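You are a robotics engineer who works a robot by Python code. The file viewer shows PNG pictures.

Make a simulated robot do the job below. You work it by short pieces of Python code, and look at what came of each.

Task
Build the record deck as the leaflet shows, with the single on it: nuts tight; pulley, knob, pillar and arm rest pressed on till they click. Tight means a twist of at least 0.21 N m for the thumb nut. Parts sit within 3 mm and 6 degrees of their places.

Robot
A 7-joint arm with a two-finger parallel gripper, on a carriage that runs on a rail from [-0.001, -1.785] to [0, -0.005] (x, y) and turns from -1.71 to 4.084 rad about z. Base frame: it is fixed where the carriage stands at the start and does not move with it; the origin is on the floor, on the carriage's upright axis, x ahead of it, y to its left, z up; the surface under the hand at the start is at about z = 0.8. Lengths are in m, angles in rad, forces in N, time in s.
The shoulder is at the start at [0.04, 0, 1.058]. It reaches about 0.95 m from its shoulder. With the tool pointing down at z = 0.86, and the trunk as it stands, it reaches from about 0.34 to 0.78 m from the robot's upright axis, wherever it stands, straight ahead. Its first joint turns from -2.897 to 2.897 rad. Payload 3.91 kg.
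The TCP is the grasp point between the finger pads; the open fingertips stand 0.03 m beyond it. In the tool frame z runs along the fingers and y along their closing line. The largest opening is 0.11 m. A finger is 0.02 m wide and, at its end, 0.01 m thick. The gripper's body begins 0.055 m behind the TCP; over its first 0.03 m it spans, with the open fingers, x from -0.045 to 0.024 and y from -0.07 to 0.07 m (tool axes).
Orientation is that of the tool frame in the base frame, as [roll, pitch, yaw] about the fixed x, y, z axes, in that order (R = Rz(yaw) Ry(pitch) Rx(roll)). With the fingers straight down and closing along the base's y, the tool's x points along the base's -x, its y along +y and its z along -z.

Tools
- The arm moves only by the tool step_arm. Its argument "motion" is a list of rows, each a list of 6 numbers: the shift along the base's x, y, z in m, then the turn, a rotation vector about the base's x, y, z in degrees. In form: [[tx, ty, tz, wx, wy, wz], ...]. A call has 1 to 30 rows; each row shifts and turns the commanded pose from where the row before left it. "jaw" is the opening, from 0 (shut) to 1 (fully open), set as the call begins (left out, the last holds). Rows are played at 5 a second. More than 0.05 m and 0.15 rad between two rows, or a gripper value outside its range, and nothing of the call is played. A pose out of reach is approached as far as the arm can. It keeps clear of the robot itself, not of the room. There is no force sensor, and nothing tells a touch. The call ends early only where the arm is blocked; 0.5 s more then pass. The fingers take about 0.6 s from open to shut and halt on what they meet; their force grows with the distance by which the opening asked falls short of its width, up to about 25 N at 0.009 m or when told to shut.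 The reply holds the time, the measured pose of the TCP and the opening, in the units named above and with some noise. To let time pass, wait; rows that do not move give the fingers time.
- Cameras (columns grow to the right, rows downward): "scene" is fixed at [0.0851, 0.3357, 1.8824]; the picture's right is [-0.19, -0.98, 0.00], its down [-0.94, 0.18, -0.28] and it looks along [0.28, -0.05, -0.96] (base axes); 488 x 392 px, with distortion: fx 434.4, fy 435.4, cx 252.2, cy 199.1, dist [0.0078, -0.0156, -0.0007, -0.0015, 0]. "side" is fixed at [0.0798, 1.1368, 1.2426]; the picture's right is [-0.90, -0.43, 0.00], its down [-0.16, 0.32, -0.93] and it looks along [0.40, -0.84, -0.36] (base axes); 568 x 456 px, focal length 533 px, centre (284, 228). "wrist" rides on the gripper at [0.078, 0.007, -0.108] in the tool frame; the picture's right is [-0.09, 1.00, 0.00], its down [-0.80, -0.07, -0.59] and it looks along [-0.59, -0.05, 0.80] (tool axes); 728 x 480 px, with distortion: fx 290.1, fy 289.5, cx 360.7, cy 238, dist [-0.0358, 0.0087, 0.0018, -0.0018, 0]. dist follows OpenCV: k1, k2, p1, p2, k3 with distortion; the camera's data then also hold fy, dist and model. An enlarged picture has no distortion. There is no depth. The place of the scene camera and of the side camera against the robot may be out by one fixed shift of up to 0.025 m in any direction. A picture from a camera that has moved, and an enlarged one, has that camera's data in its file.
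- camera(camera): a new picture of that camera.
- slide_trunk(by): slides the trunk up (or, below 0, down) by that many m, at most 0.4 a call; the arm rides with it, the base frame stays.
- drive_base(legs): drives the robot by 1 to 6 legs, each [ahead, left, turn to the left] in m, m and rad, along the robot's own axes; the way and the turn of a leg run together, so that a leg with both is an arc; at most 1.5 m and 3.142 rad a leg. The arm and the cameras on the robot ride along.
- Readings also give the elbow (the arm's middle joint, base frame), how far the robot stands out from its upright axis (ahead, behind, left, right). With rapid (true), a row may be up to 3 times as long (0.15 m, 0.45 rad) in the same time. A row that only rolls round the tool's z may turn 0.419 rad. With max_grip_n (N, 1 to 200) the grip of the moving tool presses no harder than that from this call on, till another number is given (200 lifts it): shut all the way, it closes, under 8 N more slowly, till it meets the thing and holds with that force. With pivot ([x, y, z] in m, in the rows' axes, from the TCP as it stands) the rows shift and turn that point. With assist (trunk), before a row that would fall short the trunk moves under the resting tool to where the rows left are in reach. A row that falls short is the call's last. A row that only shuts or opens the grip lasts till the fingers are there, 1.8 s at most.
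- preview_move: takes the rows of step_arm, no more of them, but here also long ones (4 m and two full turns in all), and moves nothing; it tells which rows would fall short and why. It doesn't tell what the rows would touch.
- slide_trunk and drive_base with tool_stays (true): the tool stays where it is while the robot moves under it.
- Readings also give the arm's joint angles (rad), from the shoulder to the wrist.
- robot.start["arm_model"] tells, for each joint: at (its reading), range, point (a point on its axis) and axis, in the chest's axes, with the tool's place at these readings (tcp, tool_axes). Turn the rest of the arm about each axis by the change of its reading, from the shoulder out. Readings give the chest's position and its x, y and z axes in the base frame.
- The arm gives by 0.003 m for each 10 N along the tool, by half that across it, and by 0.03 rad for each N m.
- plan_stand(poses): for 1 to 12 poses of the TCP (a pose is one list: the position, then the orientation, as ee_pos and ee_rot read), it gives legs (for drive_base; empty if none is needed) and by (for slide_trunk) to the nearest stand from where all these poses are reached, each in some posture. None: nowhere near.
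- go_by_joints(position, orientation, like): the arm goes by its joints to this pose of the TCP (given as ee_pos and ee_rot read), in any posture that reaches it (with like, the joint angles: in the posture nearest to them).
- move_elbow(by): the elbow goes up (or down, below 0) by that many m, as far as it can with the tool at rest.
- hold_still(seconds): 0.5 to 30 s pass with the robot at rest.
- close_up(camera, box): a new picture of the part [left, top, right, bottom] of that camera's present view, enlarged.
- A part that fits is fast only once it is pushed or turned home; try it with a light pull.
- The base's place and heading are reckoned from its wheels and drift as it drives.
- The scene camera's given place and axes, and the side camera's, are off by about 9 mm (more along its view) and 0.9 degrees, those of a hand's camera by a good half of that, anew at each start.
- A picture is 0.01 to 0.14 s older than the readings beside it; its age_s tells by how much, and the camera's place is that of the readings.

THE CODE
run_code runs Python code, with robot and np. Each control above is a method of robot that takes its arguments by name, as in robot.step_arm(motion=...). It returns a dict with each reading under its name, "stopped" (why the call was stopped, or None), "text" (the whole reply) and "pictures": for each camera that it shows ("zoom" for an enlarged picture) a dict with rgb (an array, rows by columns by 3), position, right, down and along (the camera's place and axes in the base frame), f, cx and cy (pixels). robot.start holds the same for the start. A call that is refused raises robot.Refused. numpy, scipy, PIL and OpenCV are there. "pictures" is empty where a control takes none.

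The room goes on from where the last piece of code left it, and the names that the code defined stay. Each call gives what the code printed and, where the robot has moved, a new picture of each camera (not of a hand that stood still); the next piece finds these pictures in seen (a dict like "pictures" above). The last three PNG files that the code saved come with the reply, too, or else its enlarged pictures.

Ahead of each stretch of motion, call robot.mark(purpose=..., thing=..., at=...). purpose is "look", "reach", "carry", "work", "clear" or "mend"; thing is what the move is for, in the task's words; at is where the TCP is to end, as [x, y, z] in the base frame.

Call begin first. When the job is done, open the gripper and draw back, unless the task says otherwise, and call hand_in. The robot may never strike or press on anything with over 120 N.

Request:
begin()

```text
The code runs in /workdir/runs/start0.
time_s: 0.0
ee_pos: [0.4565, -0.0925, 1.1558]
ee_rot: [-3.14, 0.0, 3.141]
finger_gap: 0.1099
joint angles: [-0.723, 0.161, -1.045, 1.789, 0.145, 1.274, -0.36]
elbow: [0.1229, 0.0277, 1.4298]
trunk travel left (down, up): [-0.503, 0.087]
robot x, y, heading: [-0.0019, -0.0005, 0.003]
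stands out: [0.506, 0.209, 0.255, 1.994]
chest position: [-0.0008, -0.0008, 1.0583]
chest axes: [[1.0, 0.0, 0.0], [0.0, 1.0, 0.0], [0.0, 0.0, 1.0]]
at 0 s; pictures: scene, wrist, side
```

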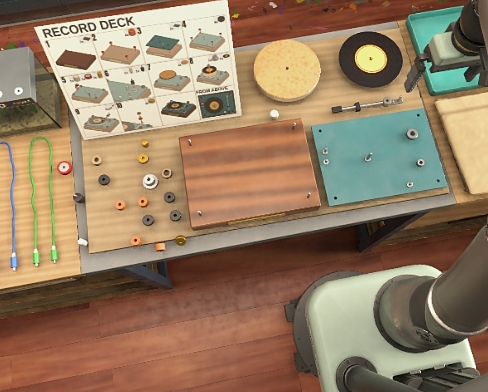

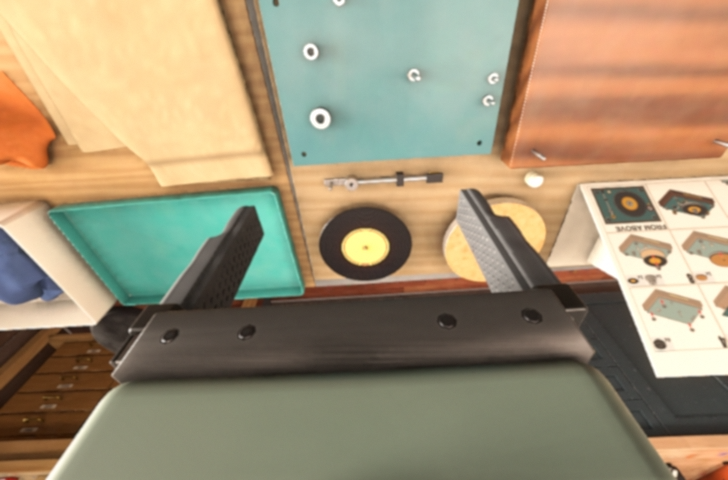

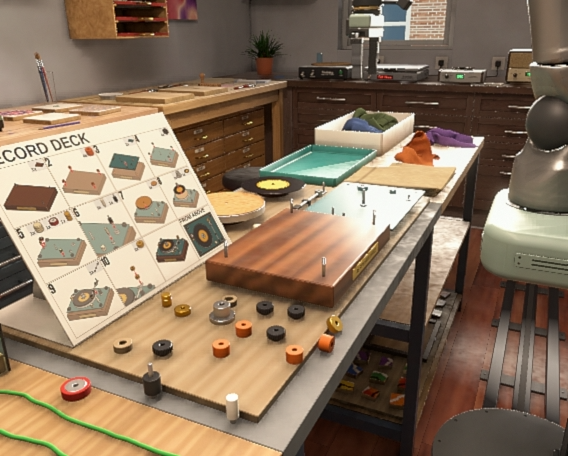

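```python
import json
print(robot.start.keys())
print(robot.start['text'])
print(robot.start['arm_model'])
from PIL import Image
def save(p,name):
    Image.fromarray(p['rgb']).save(name)
r=robot.close_up(camera='scene', box=[30,0,250,145]); save(r['pictures']['zoom'],'leaf.png')
print(r['pictures']['zoom']['rgb'].shape, {k:v for k,v in r['pictures']['zoom'].items() if k!='rgb'})
r=robot.close_up(camera='side', box=[0,105,240,350]); save(r['pictures']['zoom'],'leaf2.png')
```

```text
dict_keys(['stopped', 'text', 'time_s', 'ee_pos', 'ee_rot', 'finger_gap', 'joint angles', 'elbow', 'trunk travel left (down, up)', 'robot x, y, heading', 'stands out', 'chest position', 'chest axes', 'pictures', 'arm_model'])
time_s: 0.0
ee_pos: [0.4565, -0.0925, 1.1558]
ee_rot: [-3.14, 0.0, 3.141]
finger_gap: 0.1099
joint angles: [-0.723, 0.161, -1.045, 1.789, 0.145, 1.274, -0.36]
elbow: [0.1229, 0.0277, 1.4298]
trunk travel left (down, up): [-0.503, 0.087]
robot x, y, heading: [-0.0019, -0.0005, 0.003]
stands out: [0.506, 0.209, 0.255, 1.994]
chest position: [-0.0008, -0.0008, 1.0583]
chest axes: [[1.0, 0.0, 0.0], [0.0, 1.0, 0.0], [0.0, 0.0, 1.0]]
{'at': [-0.72257, 0.16005, -1.04545, 1.78966, 0.14469, 1.27426, -0.35971], 'range': [[-2.86234, 2.86234], [-1.46608, 2.05949], [-2.56563, 2.56563], [0.03491, 2.56563], [-2.86234, 2.86234], [-2.00713, 2.00713], [-3.00197, 3.00197]], 'point': [[0.04, 0.0, -0.16], [0.04, 0.0, 0.0], [0.0536, 0.012, 0.1125], [0.1211, 0.0279, 0.3721], [0.2364, -0.0096, 0.3742], [0.4555, -0.092, 0.3027], [0.4555, -0.092, 0.2327]], 'axis': [[0.0, 0.0, -1.0], [-0.6614, 0.7501, 0.0], [0.1195, 0.1054, 0.9872], [0.3089, 0.9411, -0.1379], [0.8951, -0.3366, -0.2923], [0.352, 0.936, 0.0], [-0.0001, 0.0, -1.0]], 'slides': [False, False, False, False, False, False, False], 'tcp':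 [0.4555, -0.092, 0.0977], 'tool_axes': [[-1.0, 0.0, 0.0001], [0.0, 1.0, 0.0], [-0.0001, 0.0, -1.0]]}
(392, 488, 3) {'position': array([0.0851, 0.3357, 1.8824]), 'right': array([-0.1864, -0.9825,  0.    ]), 'down': array([-0.9429,  0.1789, -0.2811]), 'along': array([ 0.2761, -0.0524, -0.9597]), 'f': 966.2, 'cx': 492.5, 'cy': 449.4, 'age_s': 0.023}
at 0 s; pictures: leaf.png, leaf2.png
```

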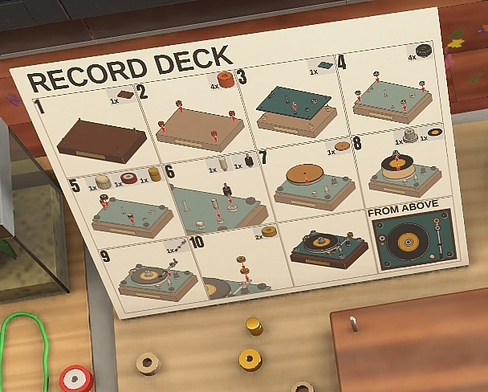

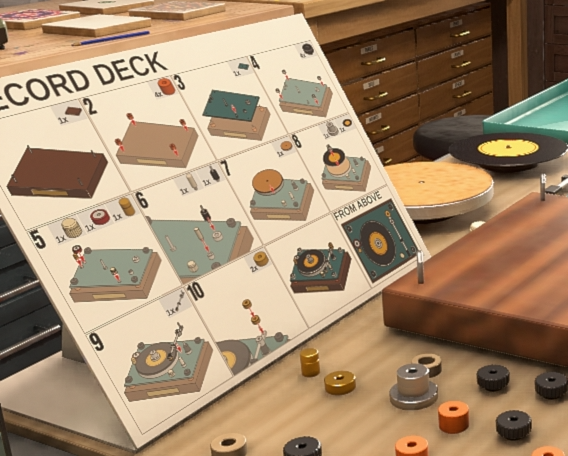

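```python
def zoom(cam,box,name=None,scale=2):
    r=robot.close_up(camera=cam, box=list(box)); p=r['pictures']['zoom']
    if name:
        im=Image.fromarray(p['rgb']); im=im.resize((im.width*scale,im.height*scale),Image.BICUBIC); im.save(name)
    return p
zoom('side',[0,135,110,230],'a.png');zoom('side',[0,185,110,275],'b.png');zoom('side',[25,235,135,335],'c.png');
```

```text
at 0 s; pictures: a.png, b.png, c.png
```

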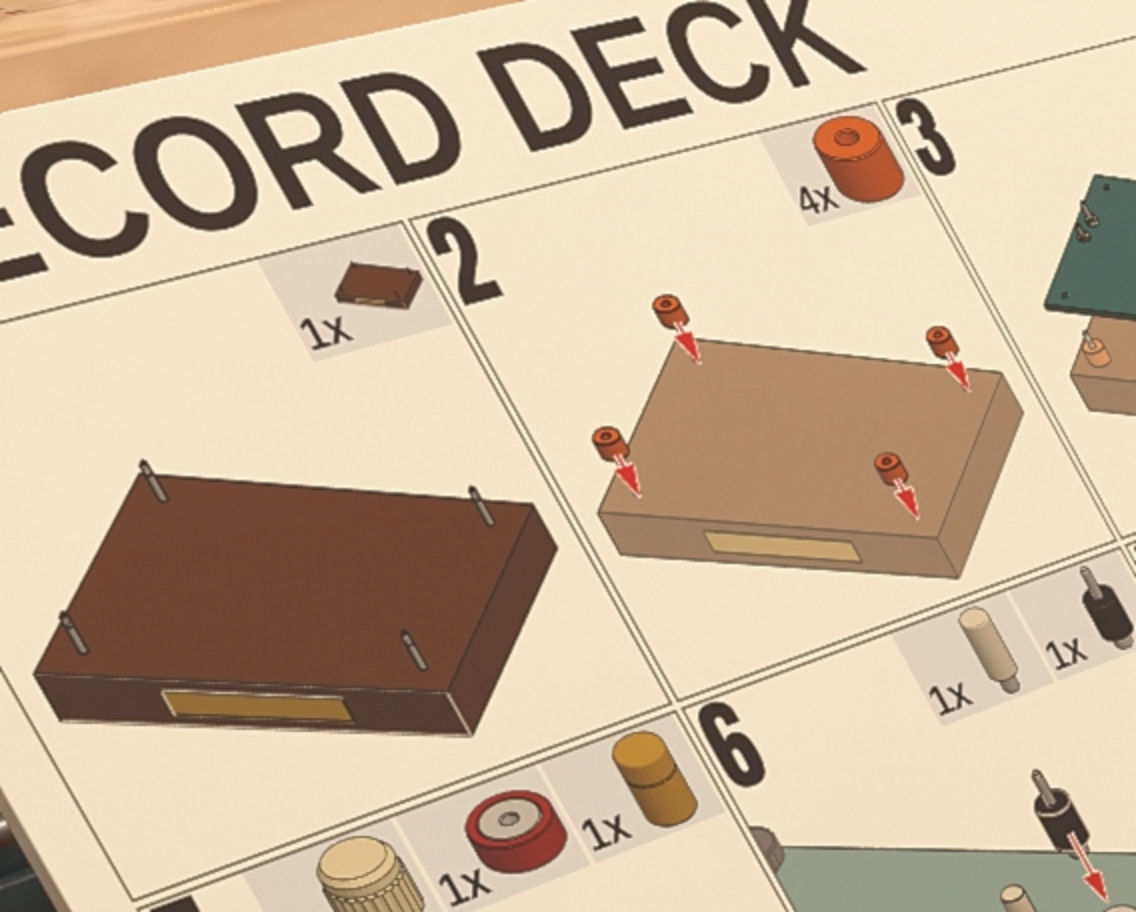

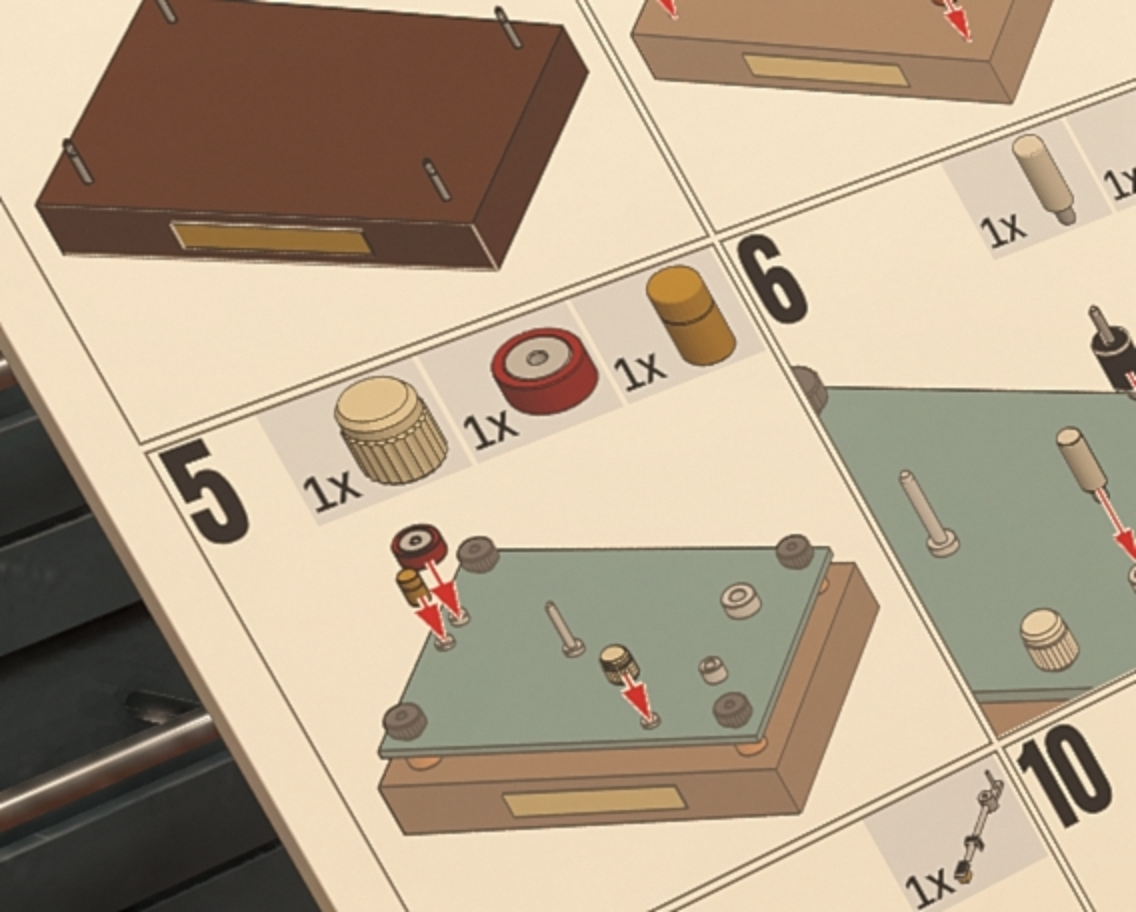

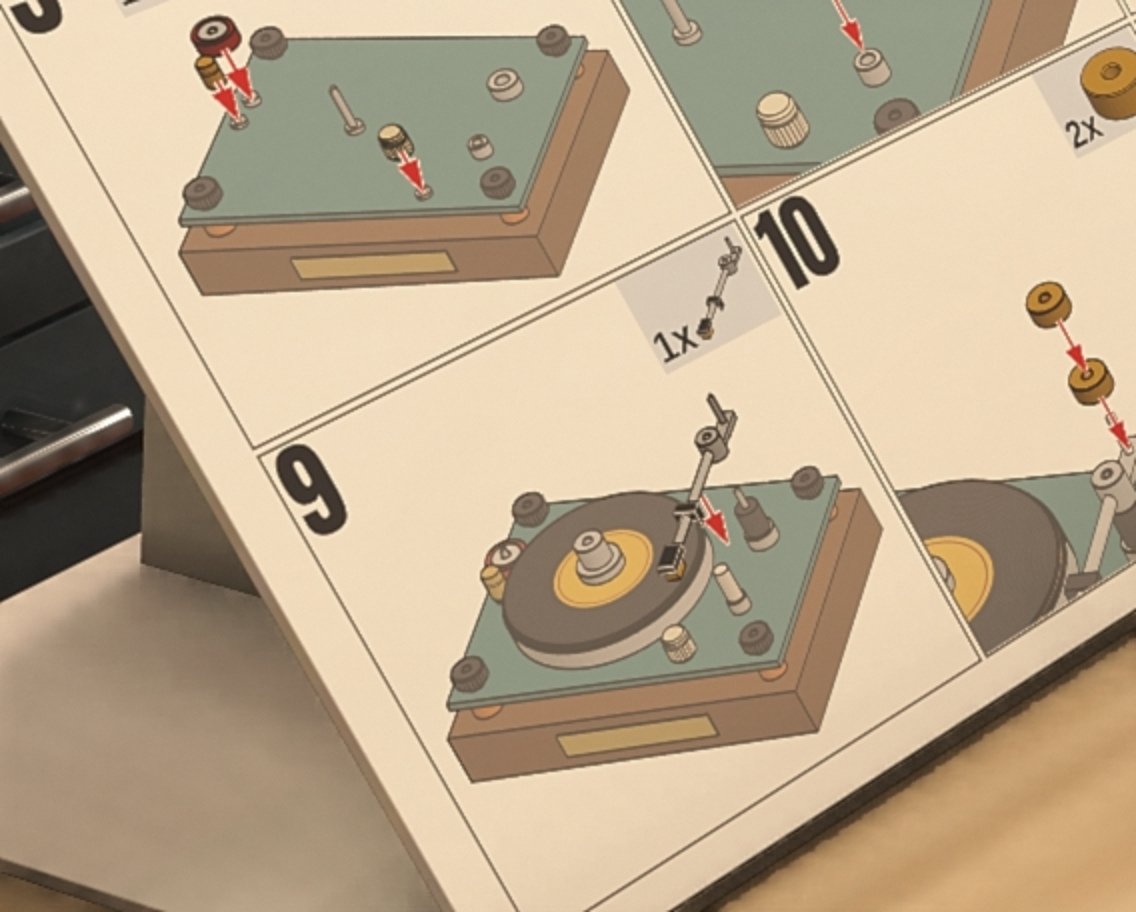

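```python
zoom('side',[90,115,190,195],'a.png');zoom('side',[115,160,215,240],'b.png');zoom('side',[140,200,240,280],'c.png');
```

```text
at 0 s; pictures: a.png, b.png, c.png
```

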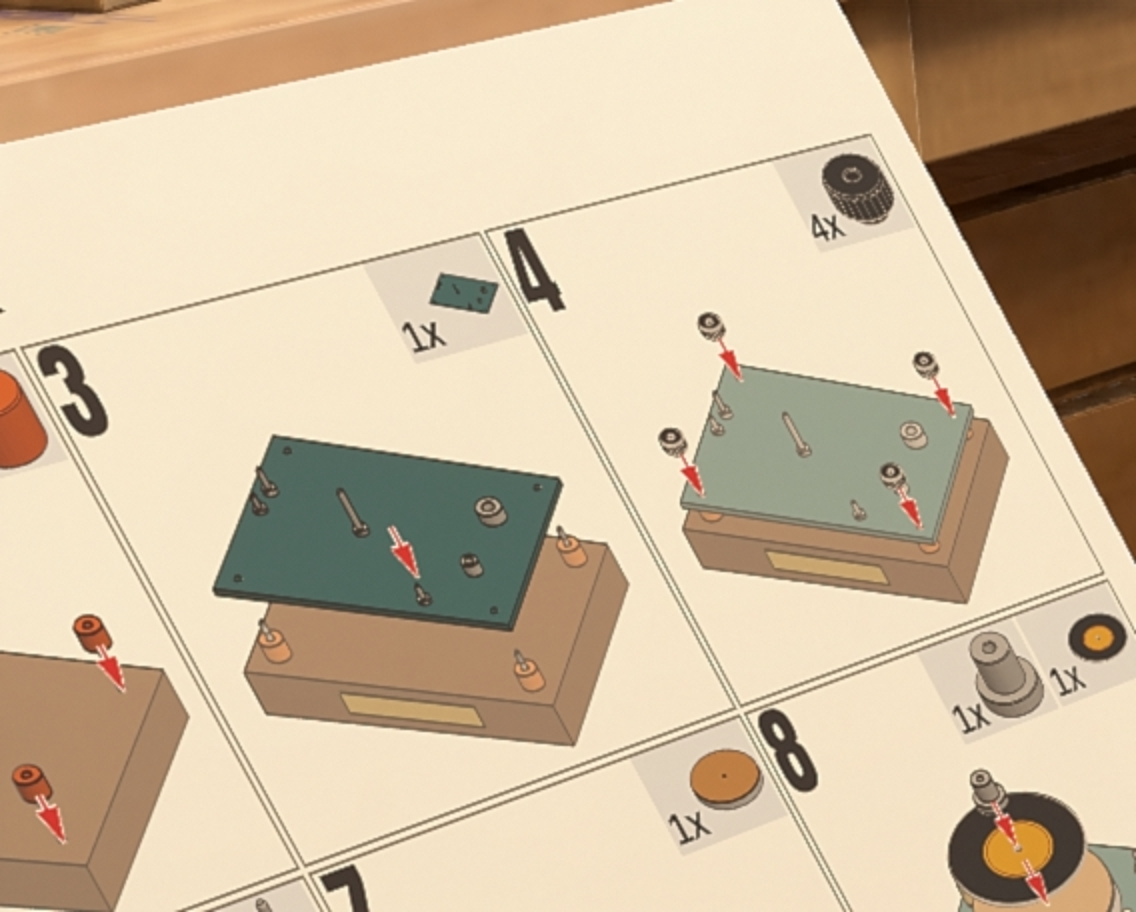

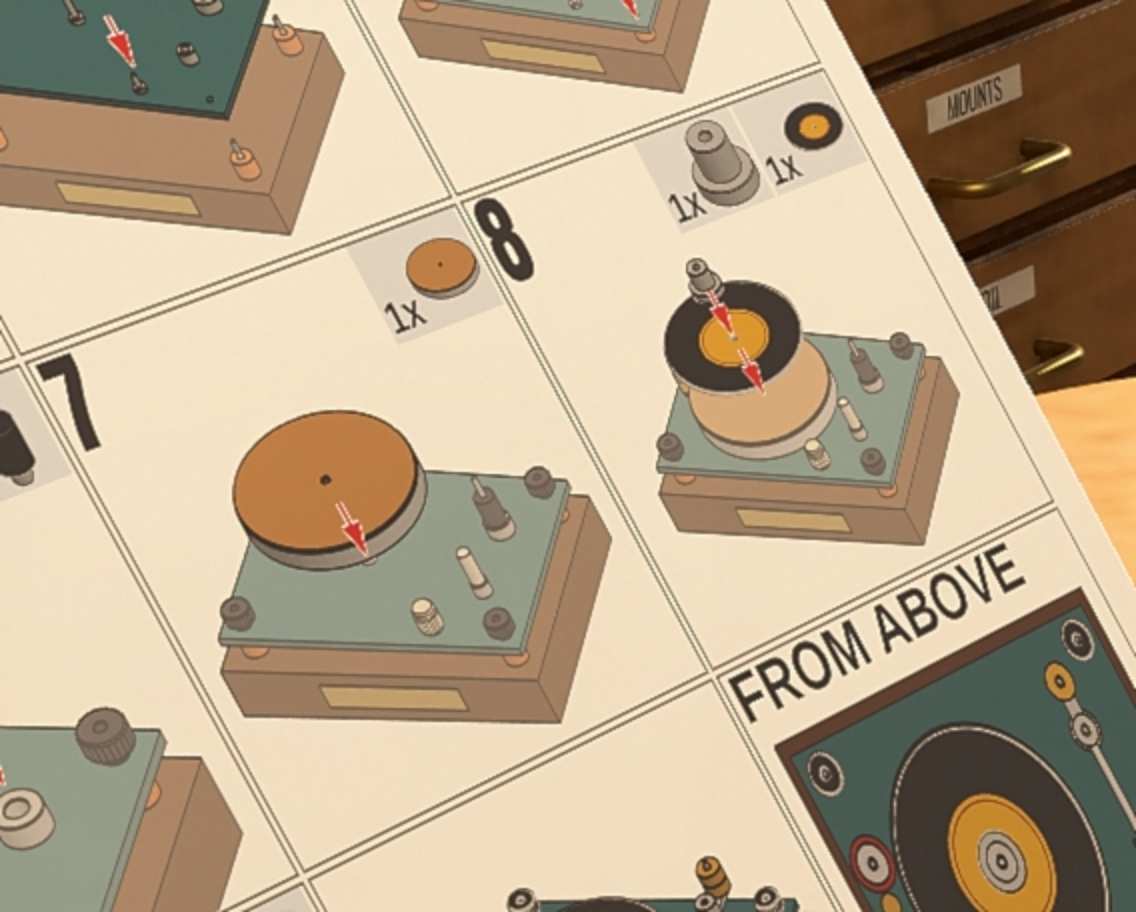

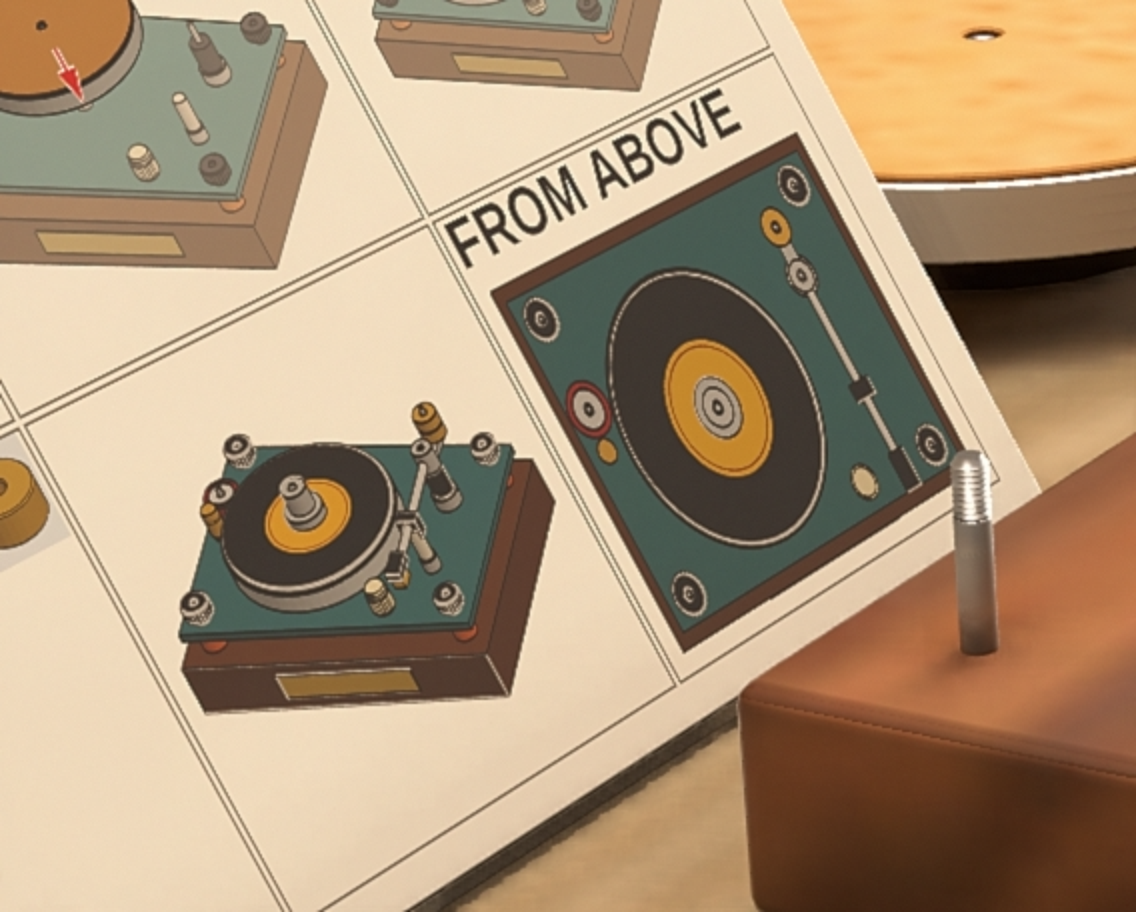

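```python
zoom('side',[65,190,165,270],'a.png');zoom('side',[90,240,170,310],'b.png');zoom('scene',[55,125,205,260],'c.png');
```

```text
at 0 s; pictures: a.png, b.png, c.png
```

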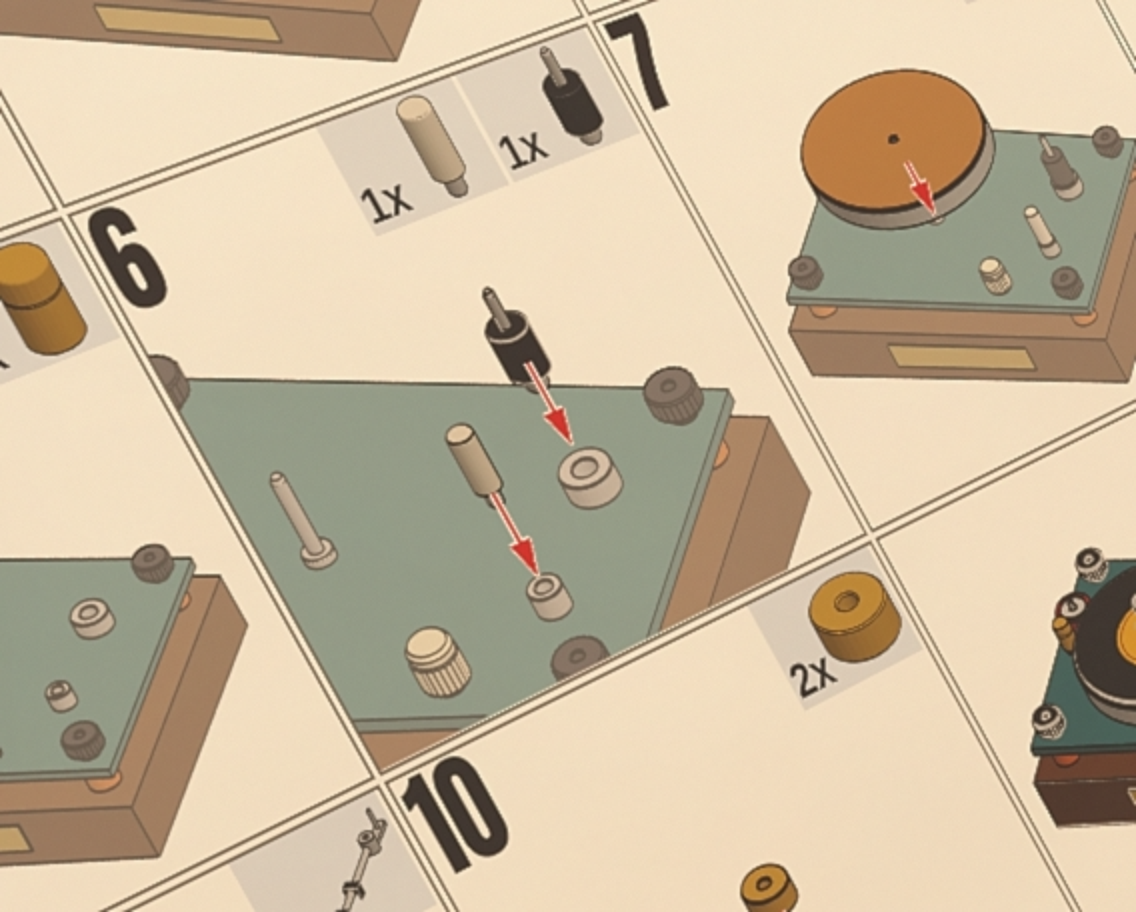

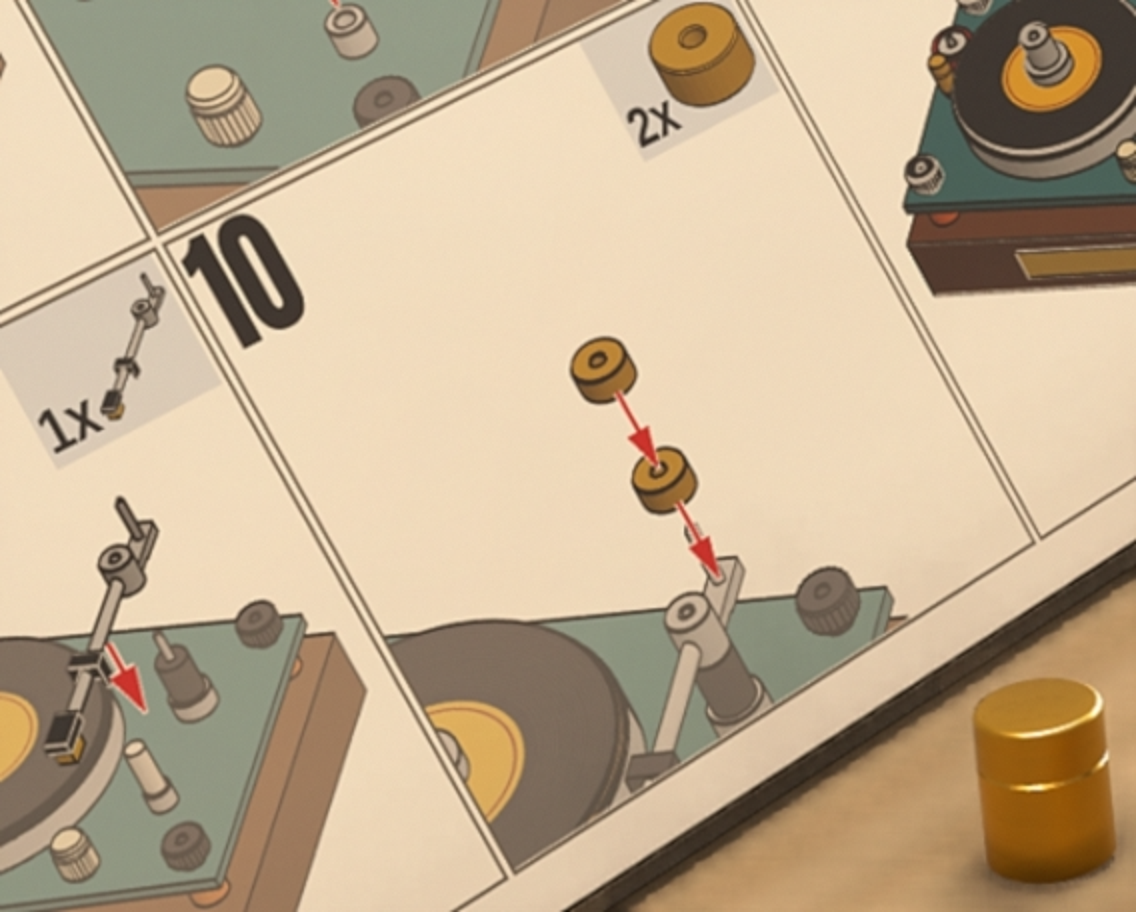

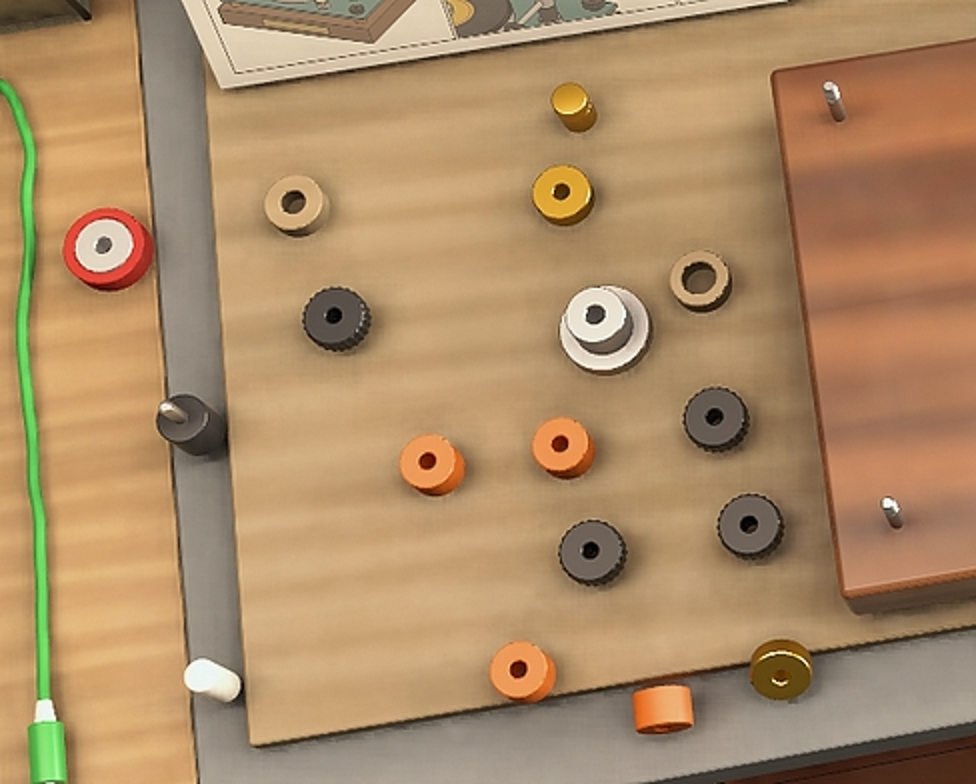

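```python
zoom('side',[50,280,250,440],'a.png');zoom('side',[190,280,370,425],'b.png');zoom('scene',[240,20,460,215],'c.png');
```

```text
at 0 s; pictures: a.png, b.png, c.png
```

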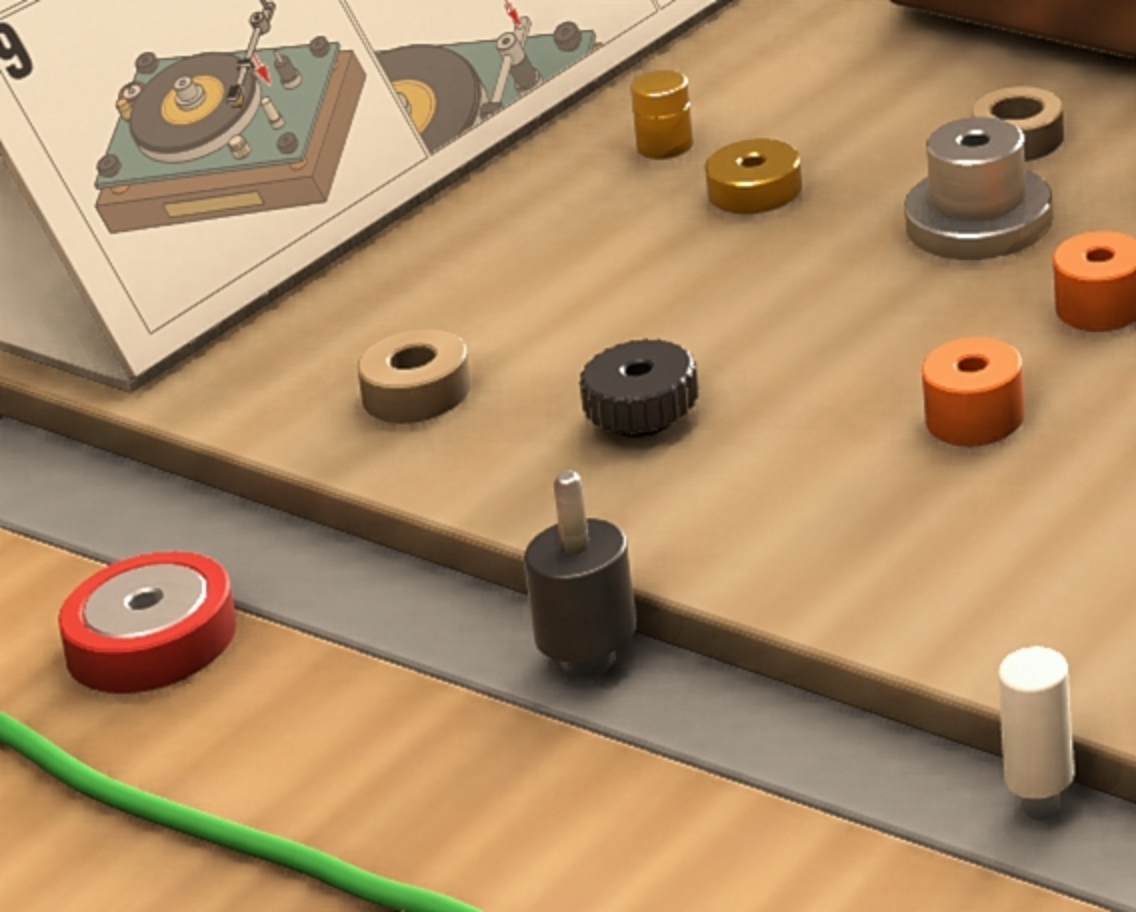

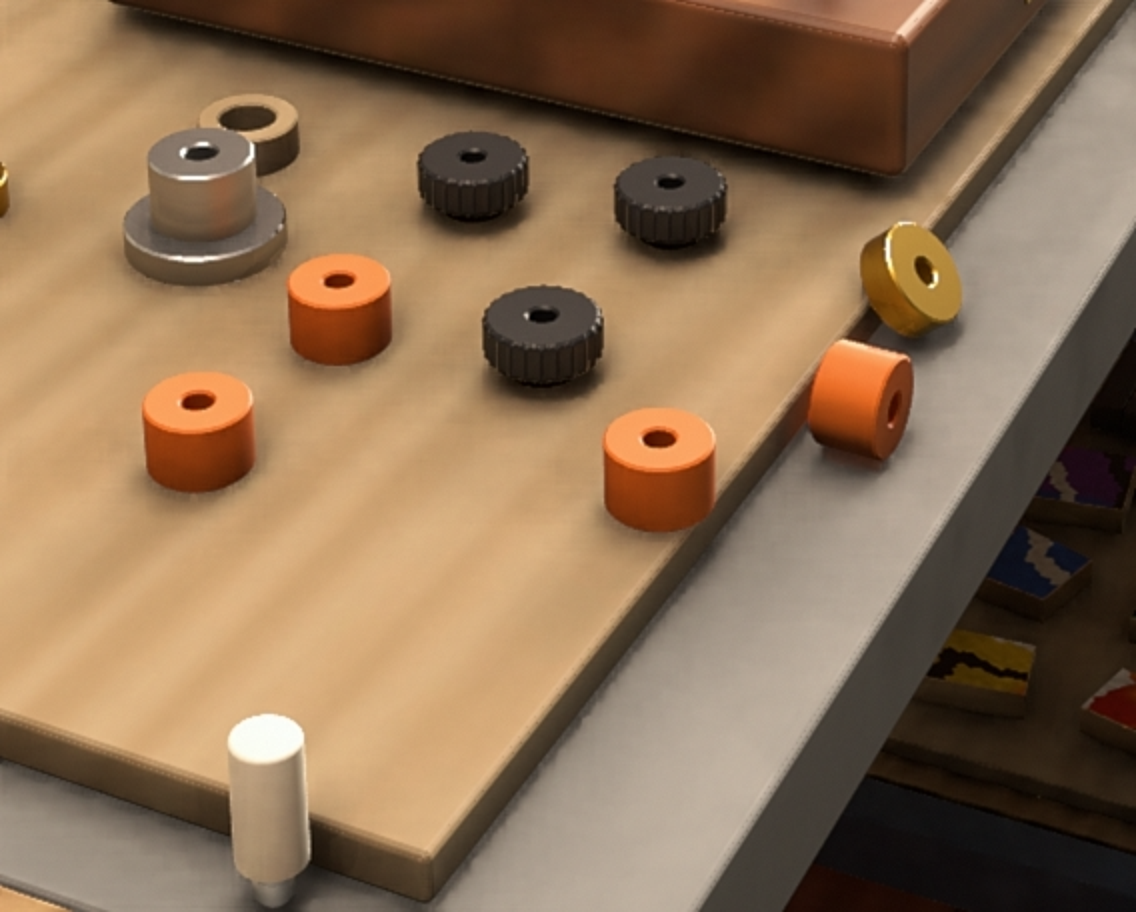

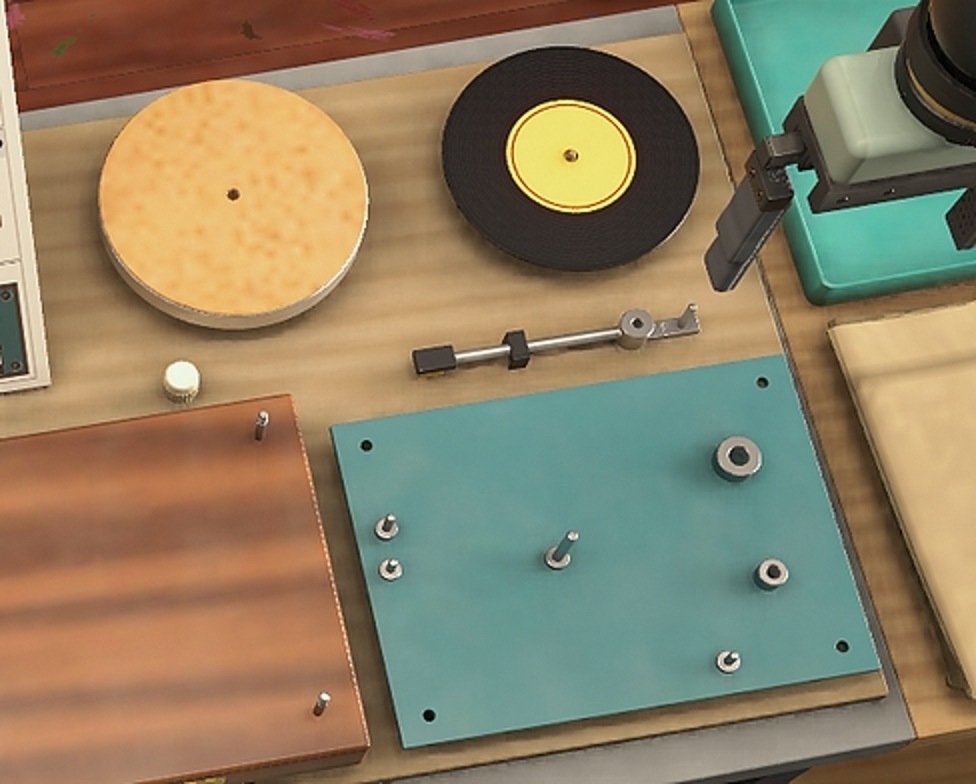

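```python
zoom('side',[195,150,315,245],'a.png');zoom('side',[280,160,440,270],'b.png');zoom('wrist',[260,0,580,300],'c.png');
```

```text
at 0 s; pictures: a.png, b.png, c.png
```

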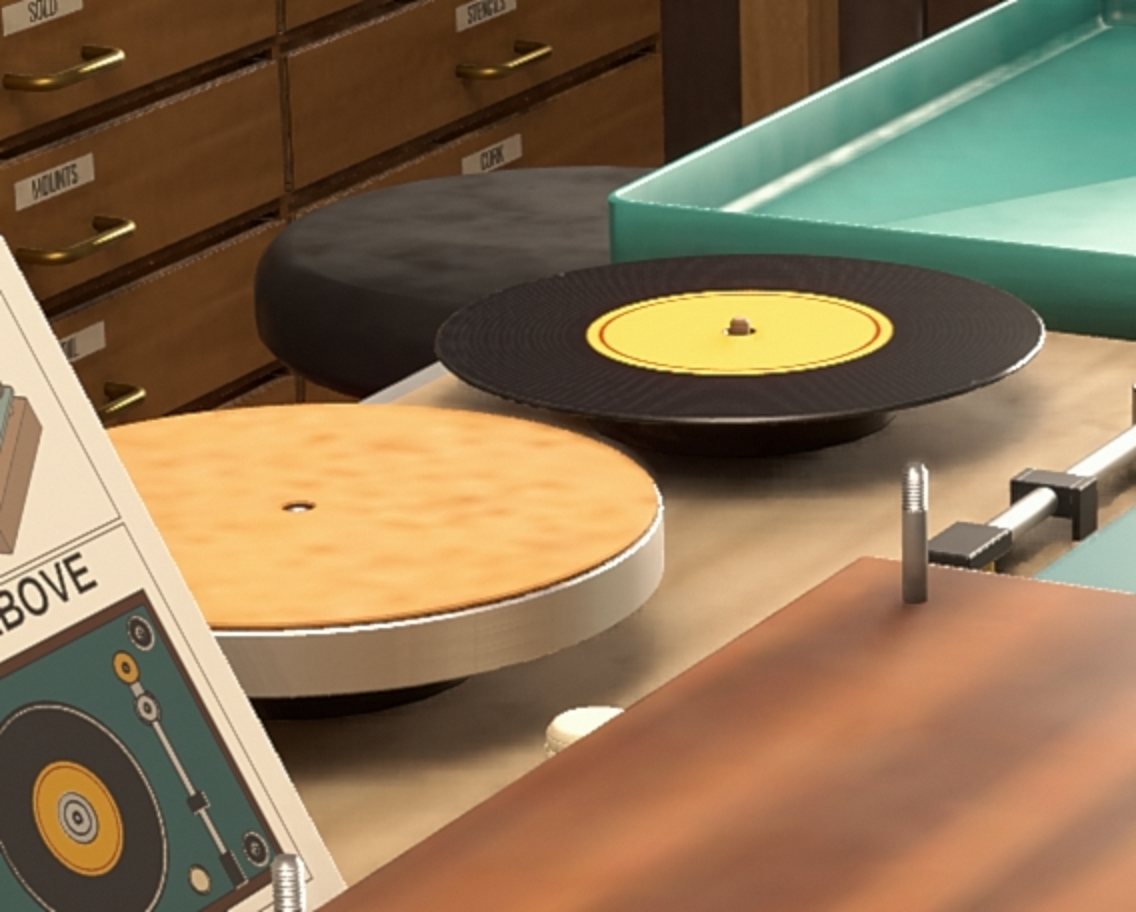

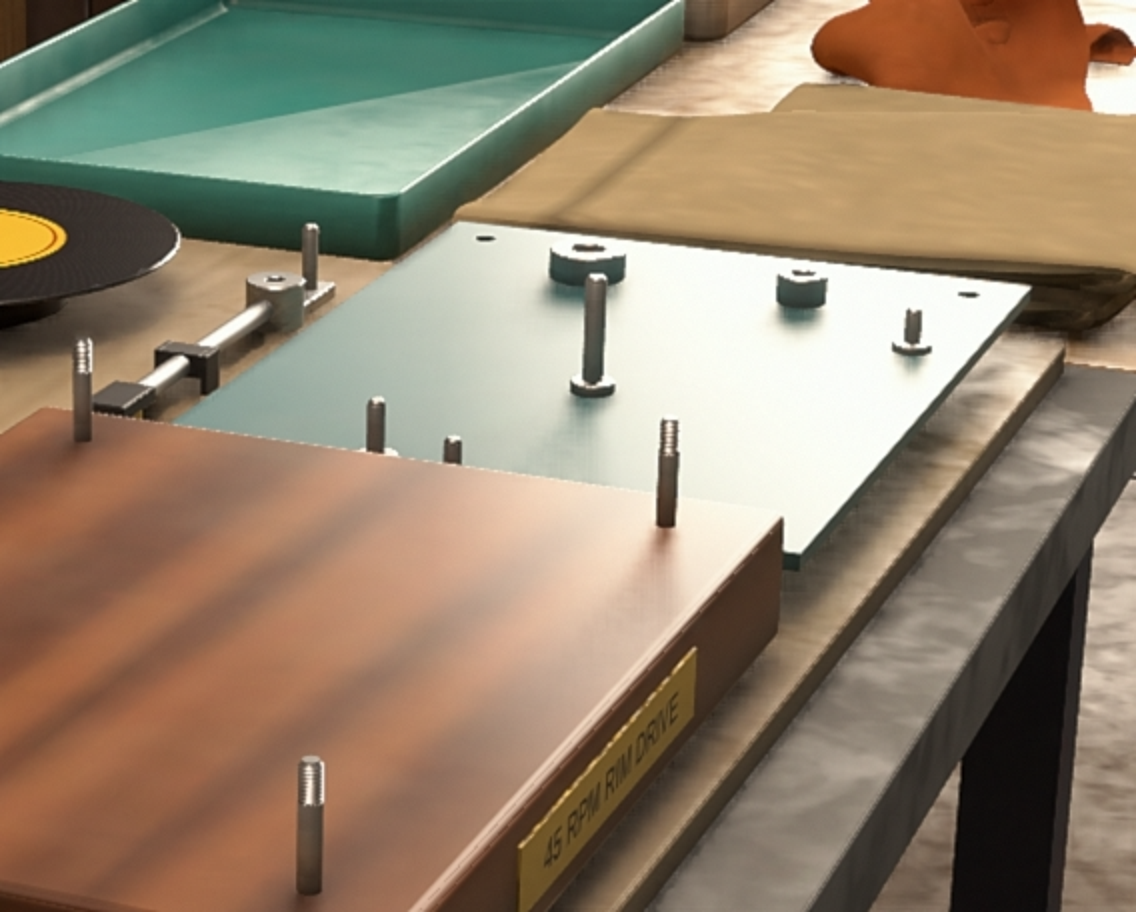

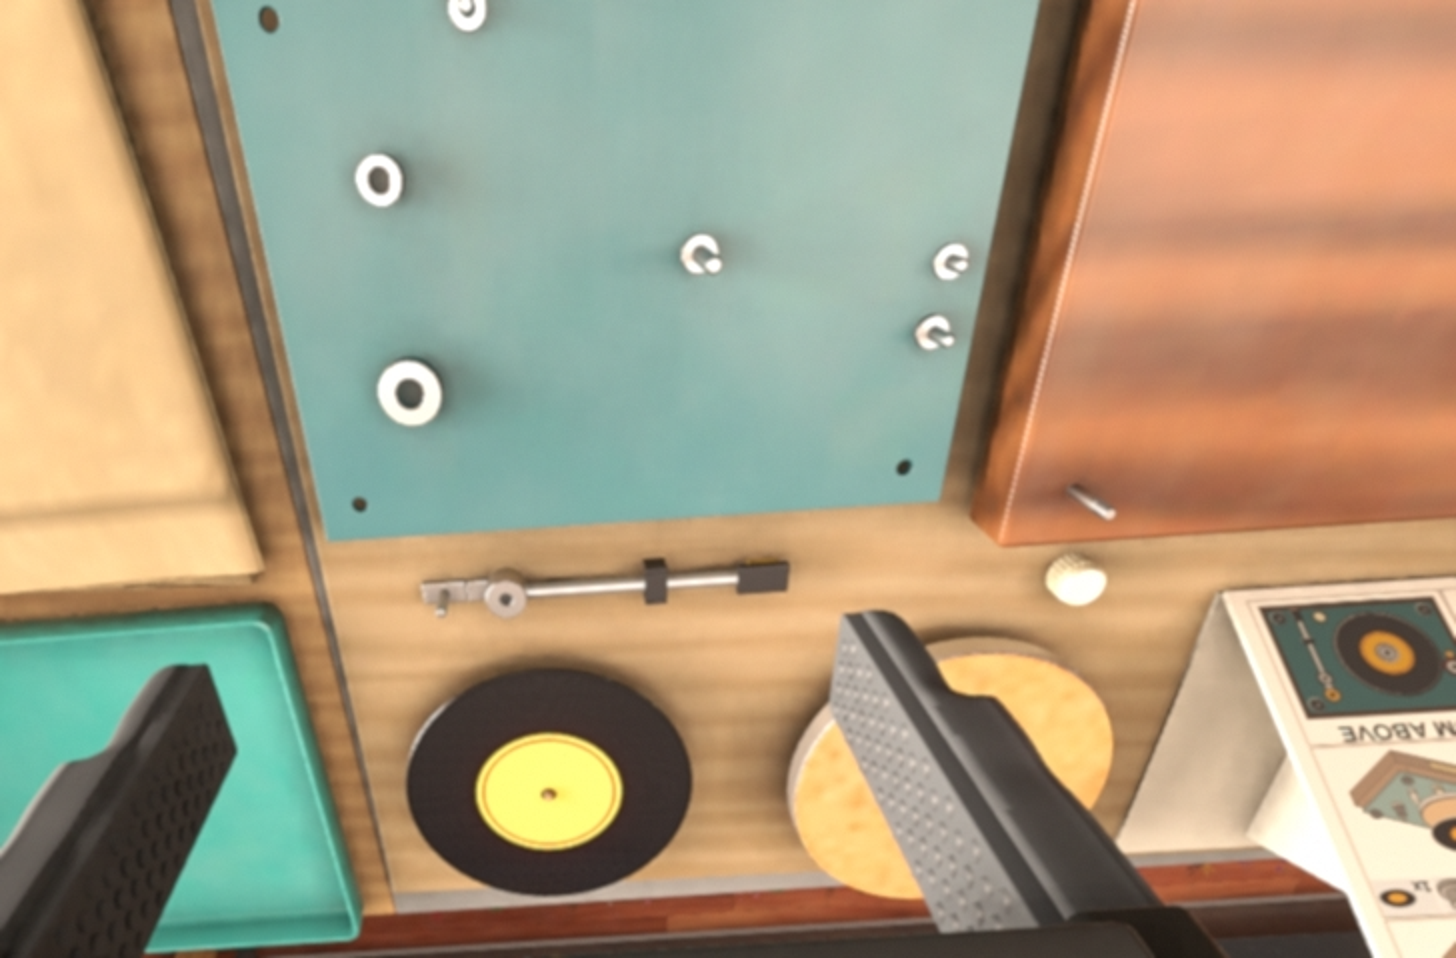

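```python
import cv2, pickle
from scipy.spatial.transform import Rotation as Rot
from scipy.optimize import least_squares
np.set_printoptions(precision=4,suppress=True,linewidth=150)
S0=robot.start['pictures']
for k,p in S0.items(): print(k,{a:b for a,b in p.items() if a!='rgb'},p['rgb'].shape)
def Rc(p): return np.array([p['right'],p['down'],p['along']],float)
def ray0(p,u,v):
    if 'dist' in p and p['dist'] is not None:
        K=np.array([[p['f'],0,p['cx']],[0,p.get('fy',p['f']),p['cy']],[0,0,1]])
        x,y=cv2.undistortPoints(np.array([[[u,v]]],float),K,np.array(p['dist'],float))[0,0]
    else: x,y=(u-p['cx'])/p['f'],(v-p['cy'])/p.get('fy',p['f'])
    d=Rc(p).T@np.array([x,y,1.]); return np.array(p['position']),d/np.linalg.norm(d)
def tri(rays):
    A=np.zeros((3,3));b=np.zeros(3)
    for o,d in rays:
        M=np.eye(3)-np.outer(d,d);A+=M;b+=M@o
    X=np.linalg.solve(A,b)
    return X,[np.linalg.norm(np.cross(X-o,d)) for o,d in rays]
pts={'studFL':((200,212),(324,257)),'studBL':((191,141),(225,243)),'studFR':((309,193),(374,219)),'studBR':((294,125),(291,208)),
'spindle':((369,154),(364,198)),'single':((371,59),(273,184)),'platter':((288,68),(226,203)),'puck':((149,180),(222,302)),
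'red':((64,167),(75,385)),'pillar':((77,196),(150,364)),'rest':((80,240),(232,397)),'sp1':((136,240),(294,350))}
for k,(a,b) in pts.items():
    print(k,*tri([ray0(S0['scene'],*a),ray0(S0['side'],*b)]))
```

```text
scene {'position': array([0.0851, 0.3357, 1.8824]), 'right': array([-0.1864, -0.9825,  0.    ]), 'down': array([-0.9429,  0.1789, -0.2811]), 'along': array([ 0.2761, -0.0524, -0.9597]), 'f': 434.4, 'cx': 252.2, 'cy': 199.1, 'fy': 435.4, 'dist': array([ 0.0078, -0.0156, -0.0007, -0.0015,  0.    ]), 'model': 'radial', 'age_s': 0.023} (392, 488, 3)
wrist {'position': array([ 0.377 , -0.0844,  1.2645]), 'right': array([0.0894, 0.996 , 0.0007]), 'down': array([ 0.8005, -0.0722,  0.5948]), 'along': array([ 0.5925, -0.0526, -0.8039]), 'f': 290.1, 'cx': 360.7, 'cy': 238.0, 'fy': 289.5, 'dist': array([-0.0358,  0.0087,  0.0018, -0.0018,  0.    ]), 'model': 'radial', 'age_s': 0.034} (480, 728, 3)
side {'position': array([0.0798, 1.1368, 1.2426]), 'right': array([-0.9021, -0.4315,  0.    ]), 'down': array([-0.1553,  0.3247, -0.933 ]), 'along': array([ 0.4026, -0.8417, -0.3599]), 'f': 533.0, 'cx': 284.0, 'cy': 228.0, 'age_s': 0.04} (456, 568, 3)
studFL [0.3596 0.4077 0.8933] [np.float64(0.0018767005181997824), np.float64(0.0018767005181997544)]
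studBL [0.5478 0.4023 0.8817] [np.float64(0.001726813445204814), np.float64(0.001726813445204863)]
studFR [0.3595 0.1408 0.871 ] [np.float64(0.005855843147728971), np.float64(0.005855843147728943)]
studBR [0.5463 0.1369 0.8659] [np.float64(0.005074082849190966), np.float64(0.005074082849191116)]
spindle [ 0.436  -0.0354  0.8542] [np.float64(0.006391899048348203), np.float64(0.006391899048348164)]
single [ 0.7206 -0.1238  0.829 ] [np.float64(0.004168577440780516), np.float64(0.0041685774407807215)]
platter [0.7265 0.1125 0.844 ] [np.float64(0.004041261971424737), np.float64(0.004041261971424524)]
puck [0.4803 0.5248 0.8417] [np.float64(0.0019480262503151443), np.float64(0.0019480262503152837)]
red [0.5682 0.7436 0.8101] [np.float64(0.003181507992524256), np.float64(0.0031815079925242426)]
pillar [0.4718 0.7051 0.8458] [np.float64(0.0004661198844276482), np.float64(0.0004661198844275457)]
rest [0.3569 0.7074 0.8388] [np.float64(0.0047230873988582354), np.float64(0.004723087398858396)]
sp1 [0.3356 0.5771 0.829 ] [np.float64(0.0030153561427065903), np.float64(0.003015356142706685)]
at 0 s; pictures: none, as the robot has not moved
```

```python
lib=r'''
import numpy as np, cv2
from PIL import Image, ImageDraw
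SIZE={'scene':(488,392),'side':(568,456),'wrist':(728,480)}
F0={'scene':434.4,'side':533.0,'wrist':290.1}
def mosaic(cam,box,z=6.0):
    """undistorted pinhole picture over box (in pixels of the plain picture), z times enlarged"""
    W,H=SIZE[cam]; tw,th=W/z,H/z
    l,t,r,b=box
    nx=max(1,int(np.ceil((r-l-tw)/(tw*0.9)))+1); ny=max(1,int(np.ceil((b-t-th)/(th*0.9)))+1)
    xs=np.linspace(l,r-tw,nx) if nx>1 else [(l+r-tw)/2]
    ys=np.linspace(t,b-th,ny) if ny>1 else [(t+b-th)/2]
    tiles=[]
    for y in ys:
        for x in xs:
            x=min(max(x,0),W-tw); y=min(max(y,0),H-th)
            rr=robot.close_up(camera=cam,box=[int(round(x)),int(round(y)),int(round(x+tw)),int(round(y+th))])
            tiles.append(rr['pictures']['zoom'])
    f=F0[cam]*z
    x0=min(-p['cx']/p['f'] for p in tiles); x1=max((W-1-p['cx'])/p['f'] for p in tiles)
    y0=min(-p['cy']/p['f'] for p in tiles); y1=max((H-1-p['cy'])/p['f'] for p in tiles)
    cx,cy=-x0*f,-y0*f; w,h=int((x1-x0)*f)+1,int((y1-y0)*f)+1
    acc=np.zeros((h,w,3),np.float32); wt=np.zeros((h,w),np.float32)
    wx=np.minimum(np.arange(W)+1,W-np.arange(W)); wy=np.minimum(np.arange(H)+1,H-np.arange(H))
    w0=np.clip(np.minimum.outer(wy,wx)-1.5,1e-3,20).astype(np.float32)
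    for p in tiles:
        s=f/p['f']; M=np.array([[s,0,cx-s*p['cx']],[0,s,cy-s*p['cy']]])
        a=cv2.warpAffine(p['rgb'].astype(np.float32),M,(w,h),flags=cv2.INTER_LINEAR,borderMode=cv2.BORDER_REPLICATE)
        m=cv2.warpAffine(w0,M,(w,h)); acc+=a*m[...,None]; wt+=m
    img=(acc/np.maximum(wt,1e-6)[...,None]).clip(0,255).astype(np.uint8)
    p=tiles[0]
    out=dict(cam=cam,rgb=img,f=f,cx=cx,cy=cy,position=np.mean([q['position'] for q in tiles],0),right=np.mean([q['right'] for q in tiles],0),down=np.mean([q['down'] for q in tiles],0),along=np.mean([q['along'] for q in tiles],0))
    out['ntiles']=len(tiles); out['last']={k:v for k,v in rr.items() if k!='pictures'}
    return out
'''
open('lib1.py','w').write(lib); exec(lib)
import time; t=time.time()
M0={}
M0['scene']=mosaic('scene',[45,20,470,265]); print(time.time()-t)
M0['side']=mosaic('side',[40,165,440,435]); print(time.time()-t)
M0['wrist']=mosaic('wrist',[260,0,728,300],z=4); print(time.time()-t)
for k,m in M0.items(): print(k,m['rgb'].shape,m['f'],m['cx'],m['cy'],m['ntiles'],m['position'],m['last'])
pickle.dump(M0,open('M0.pkl','wb'))
for k,m in M0.items(): Image.fromarray(m['rgb']).save(f'm0_{k}.png')
```

```text
12.02257227897644
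20.648618698120117
27.561941146850586
scene (1471, 2548, 3) 2606.3999999999996 1239.6026494099733 1073.8521234625202 30 [0.0851 0.3357 1.8824] {'stopped': None, 'text': '6.01 times; it has an f, cx and cy of its own', '6.01 times; it has an f, cx and cy of its own': ''}
side (1621, 2400, 3) 3198.0 1464.027300112966 378.82672273126644 20 [0.0798 1.1368 1.2426] {'stopped': None, 'text': '5.98 times; it has an f, cx and cy of its own', '5.98 times; it has an f, cx and cy of its own': ''}
wrist (1265, 1965, 3) 1160.4 422.0404478019478 1002.1391013117499 9 [ 0.377  -0.0844  1.2645] {'stopped': None, 'text': '3.72 times; it has an f, cx and cy of its own', '3.72 times; it has an f, cx and cy of its own': ''}
at 0 s; pictures: m0_wrist.png
```

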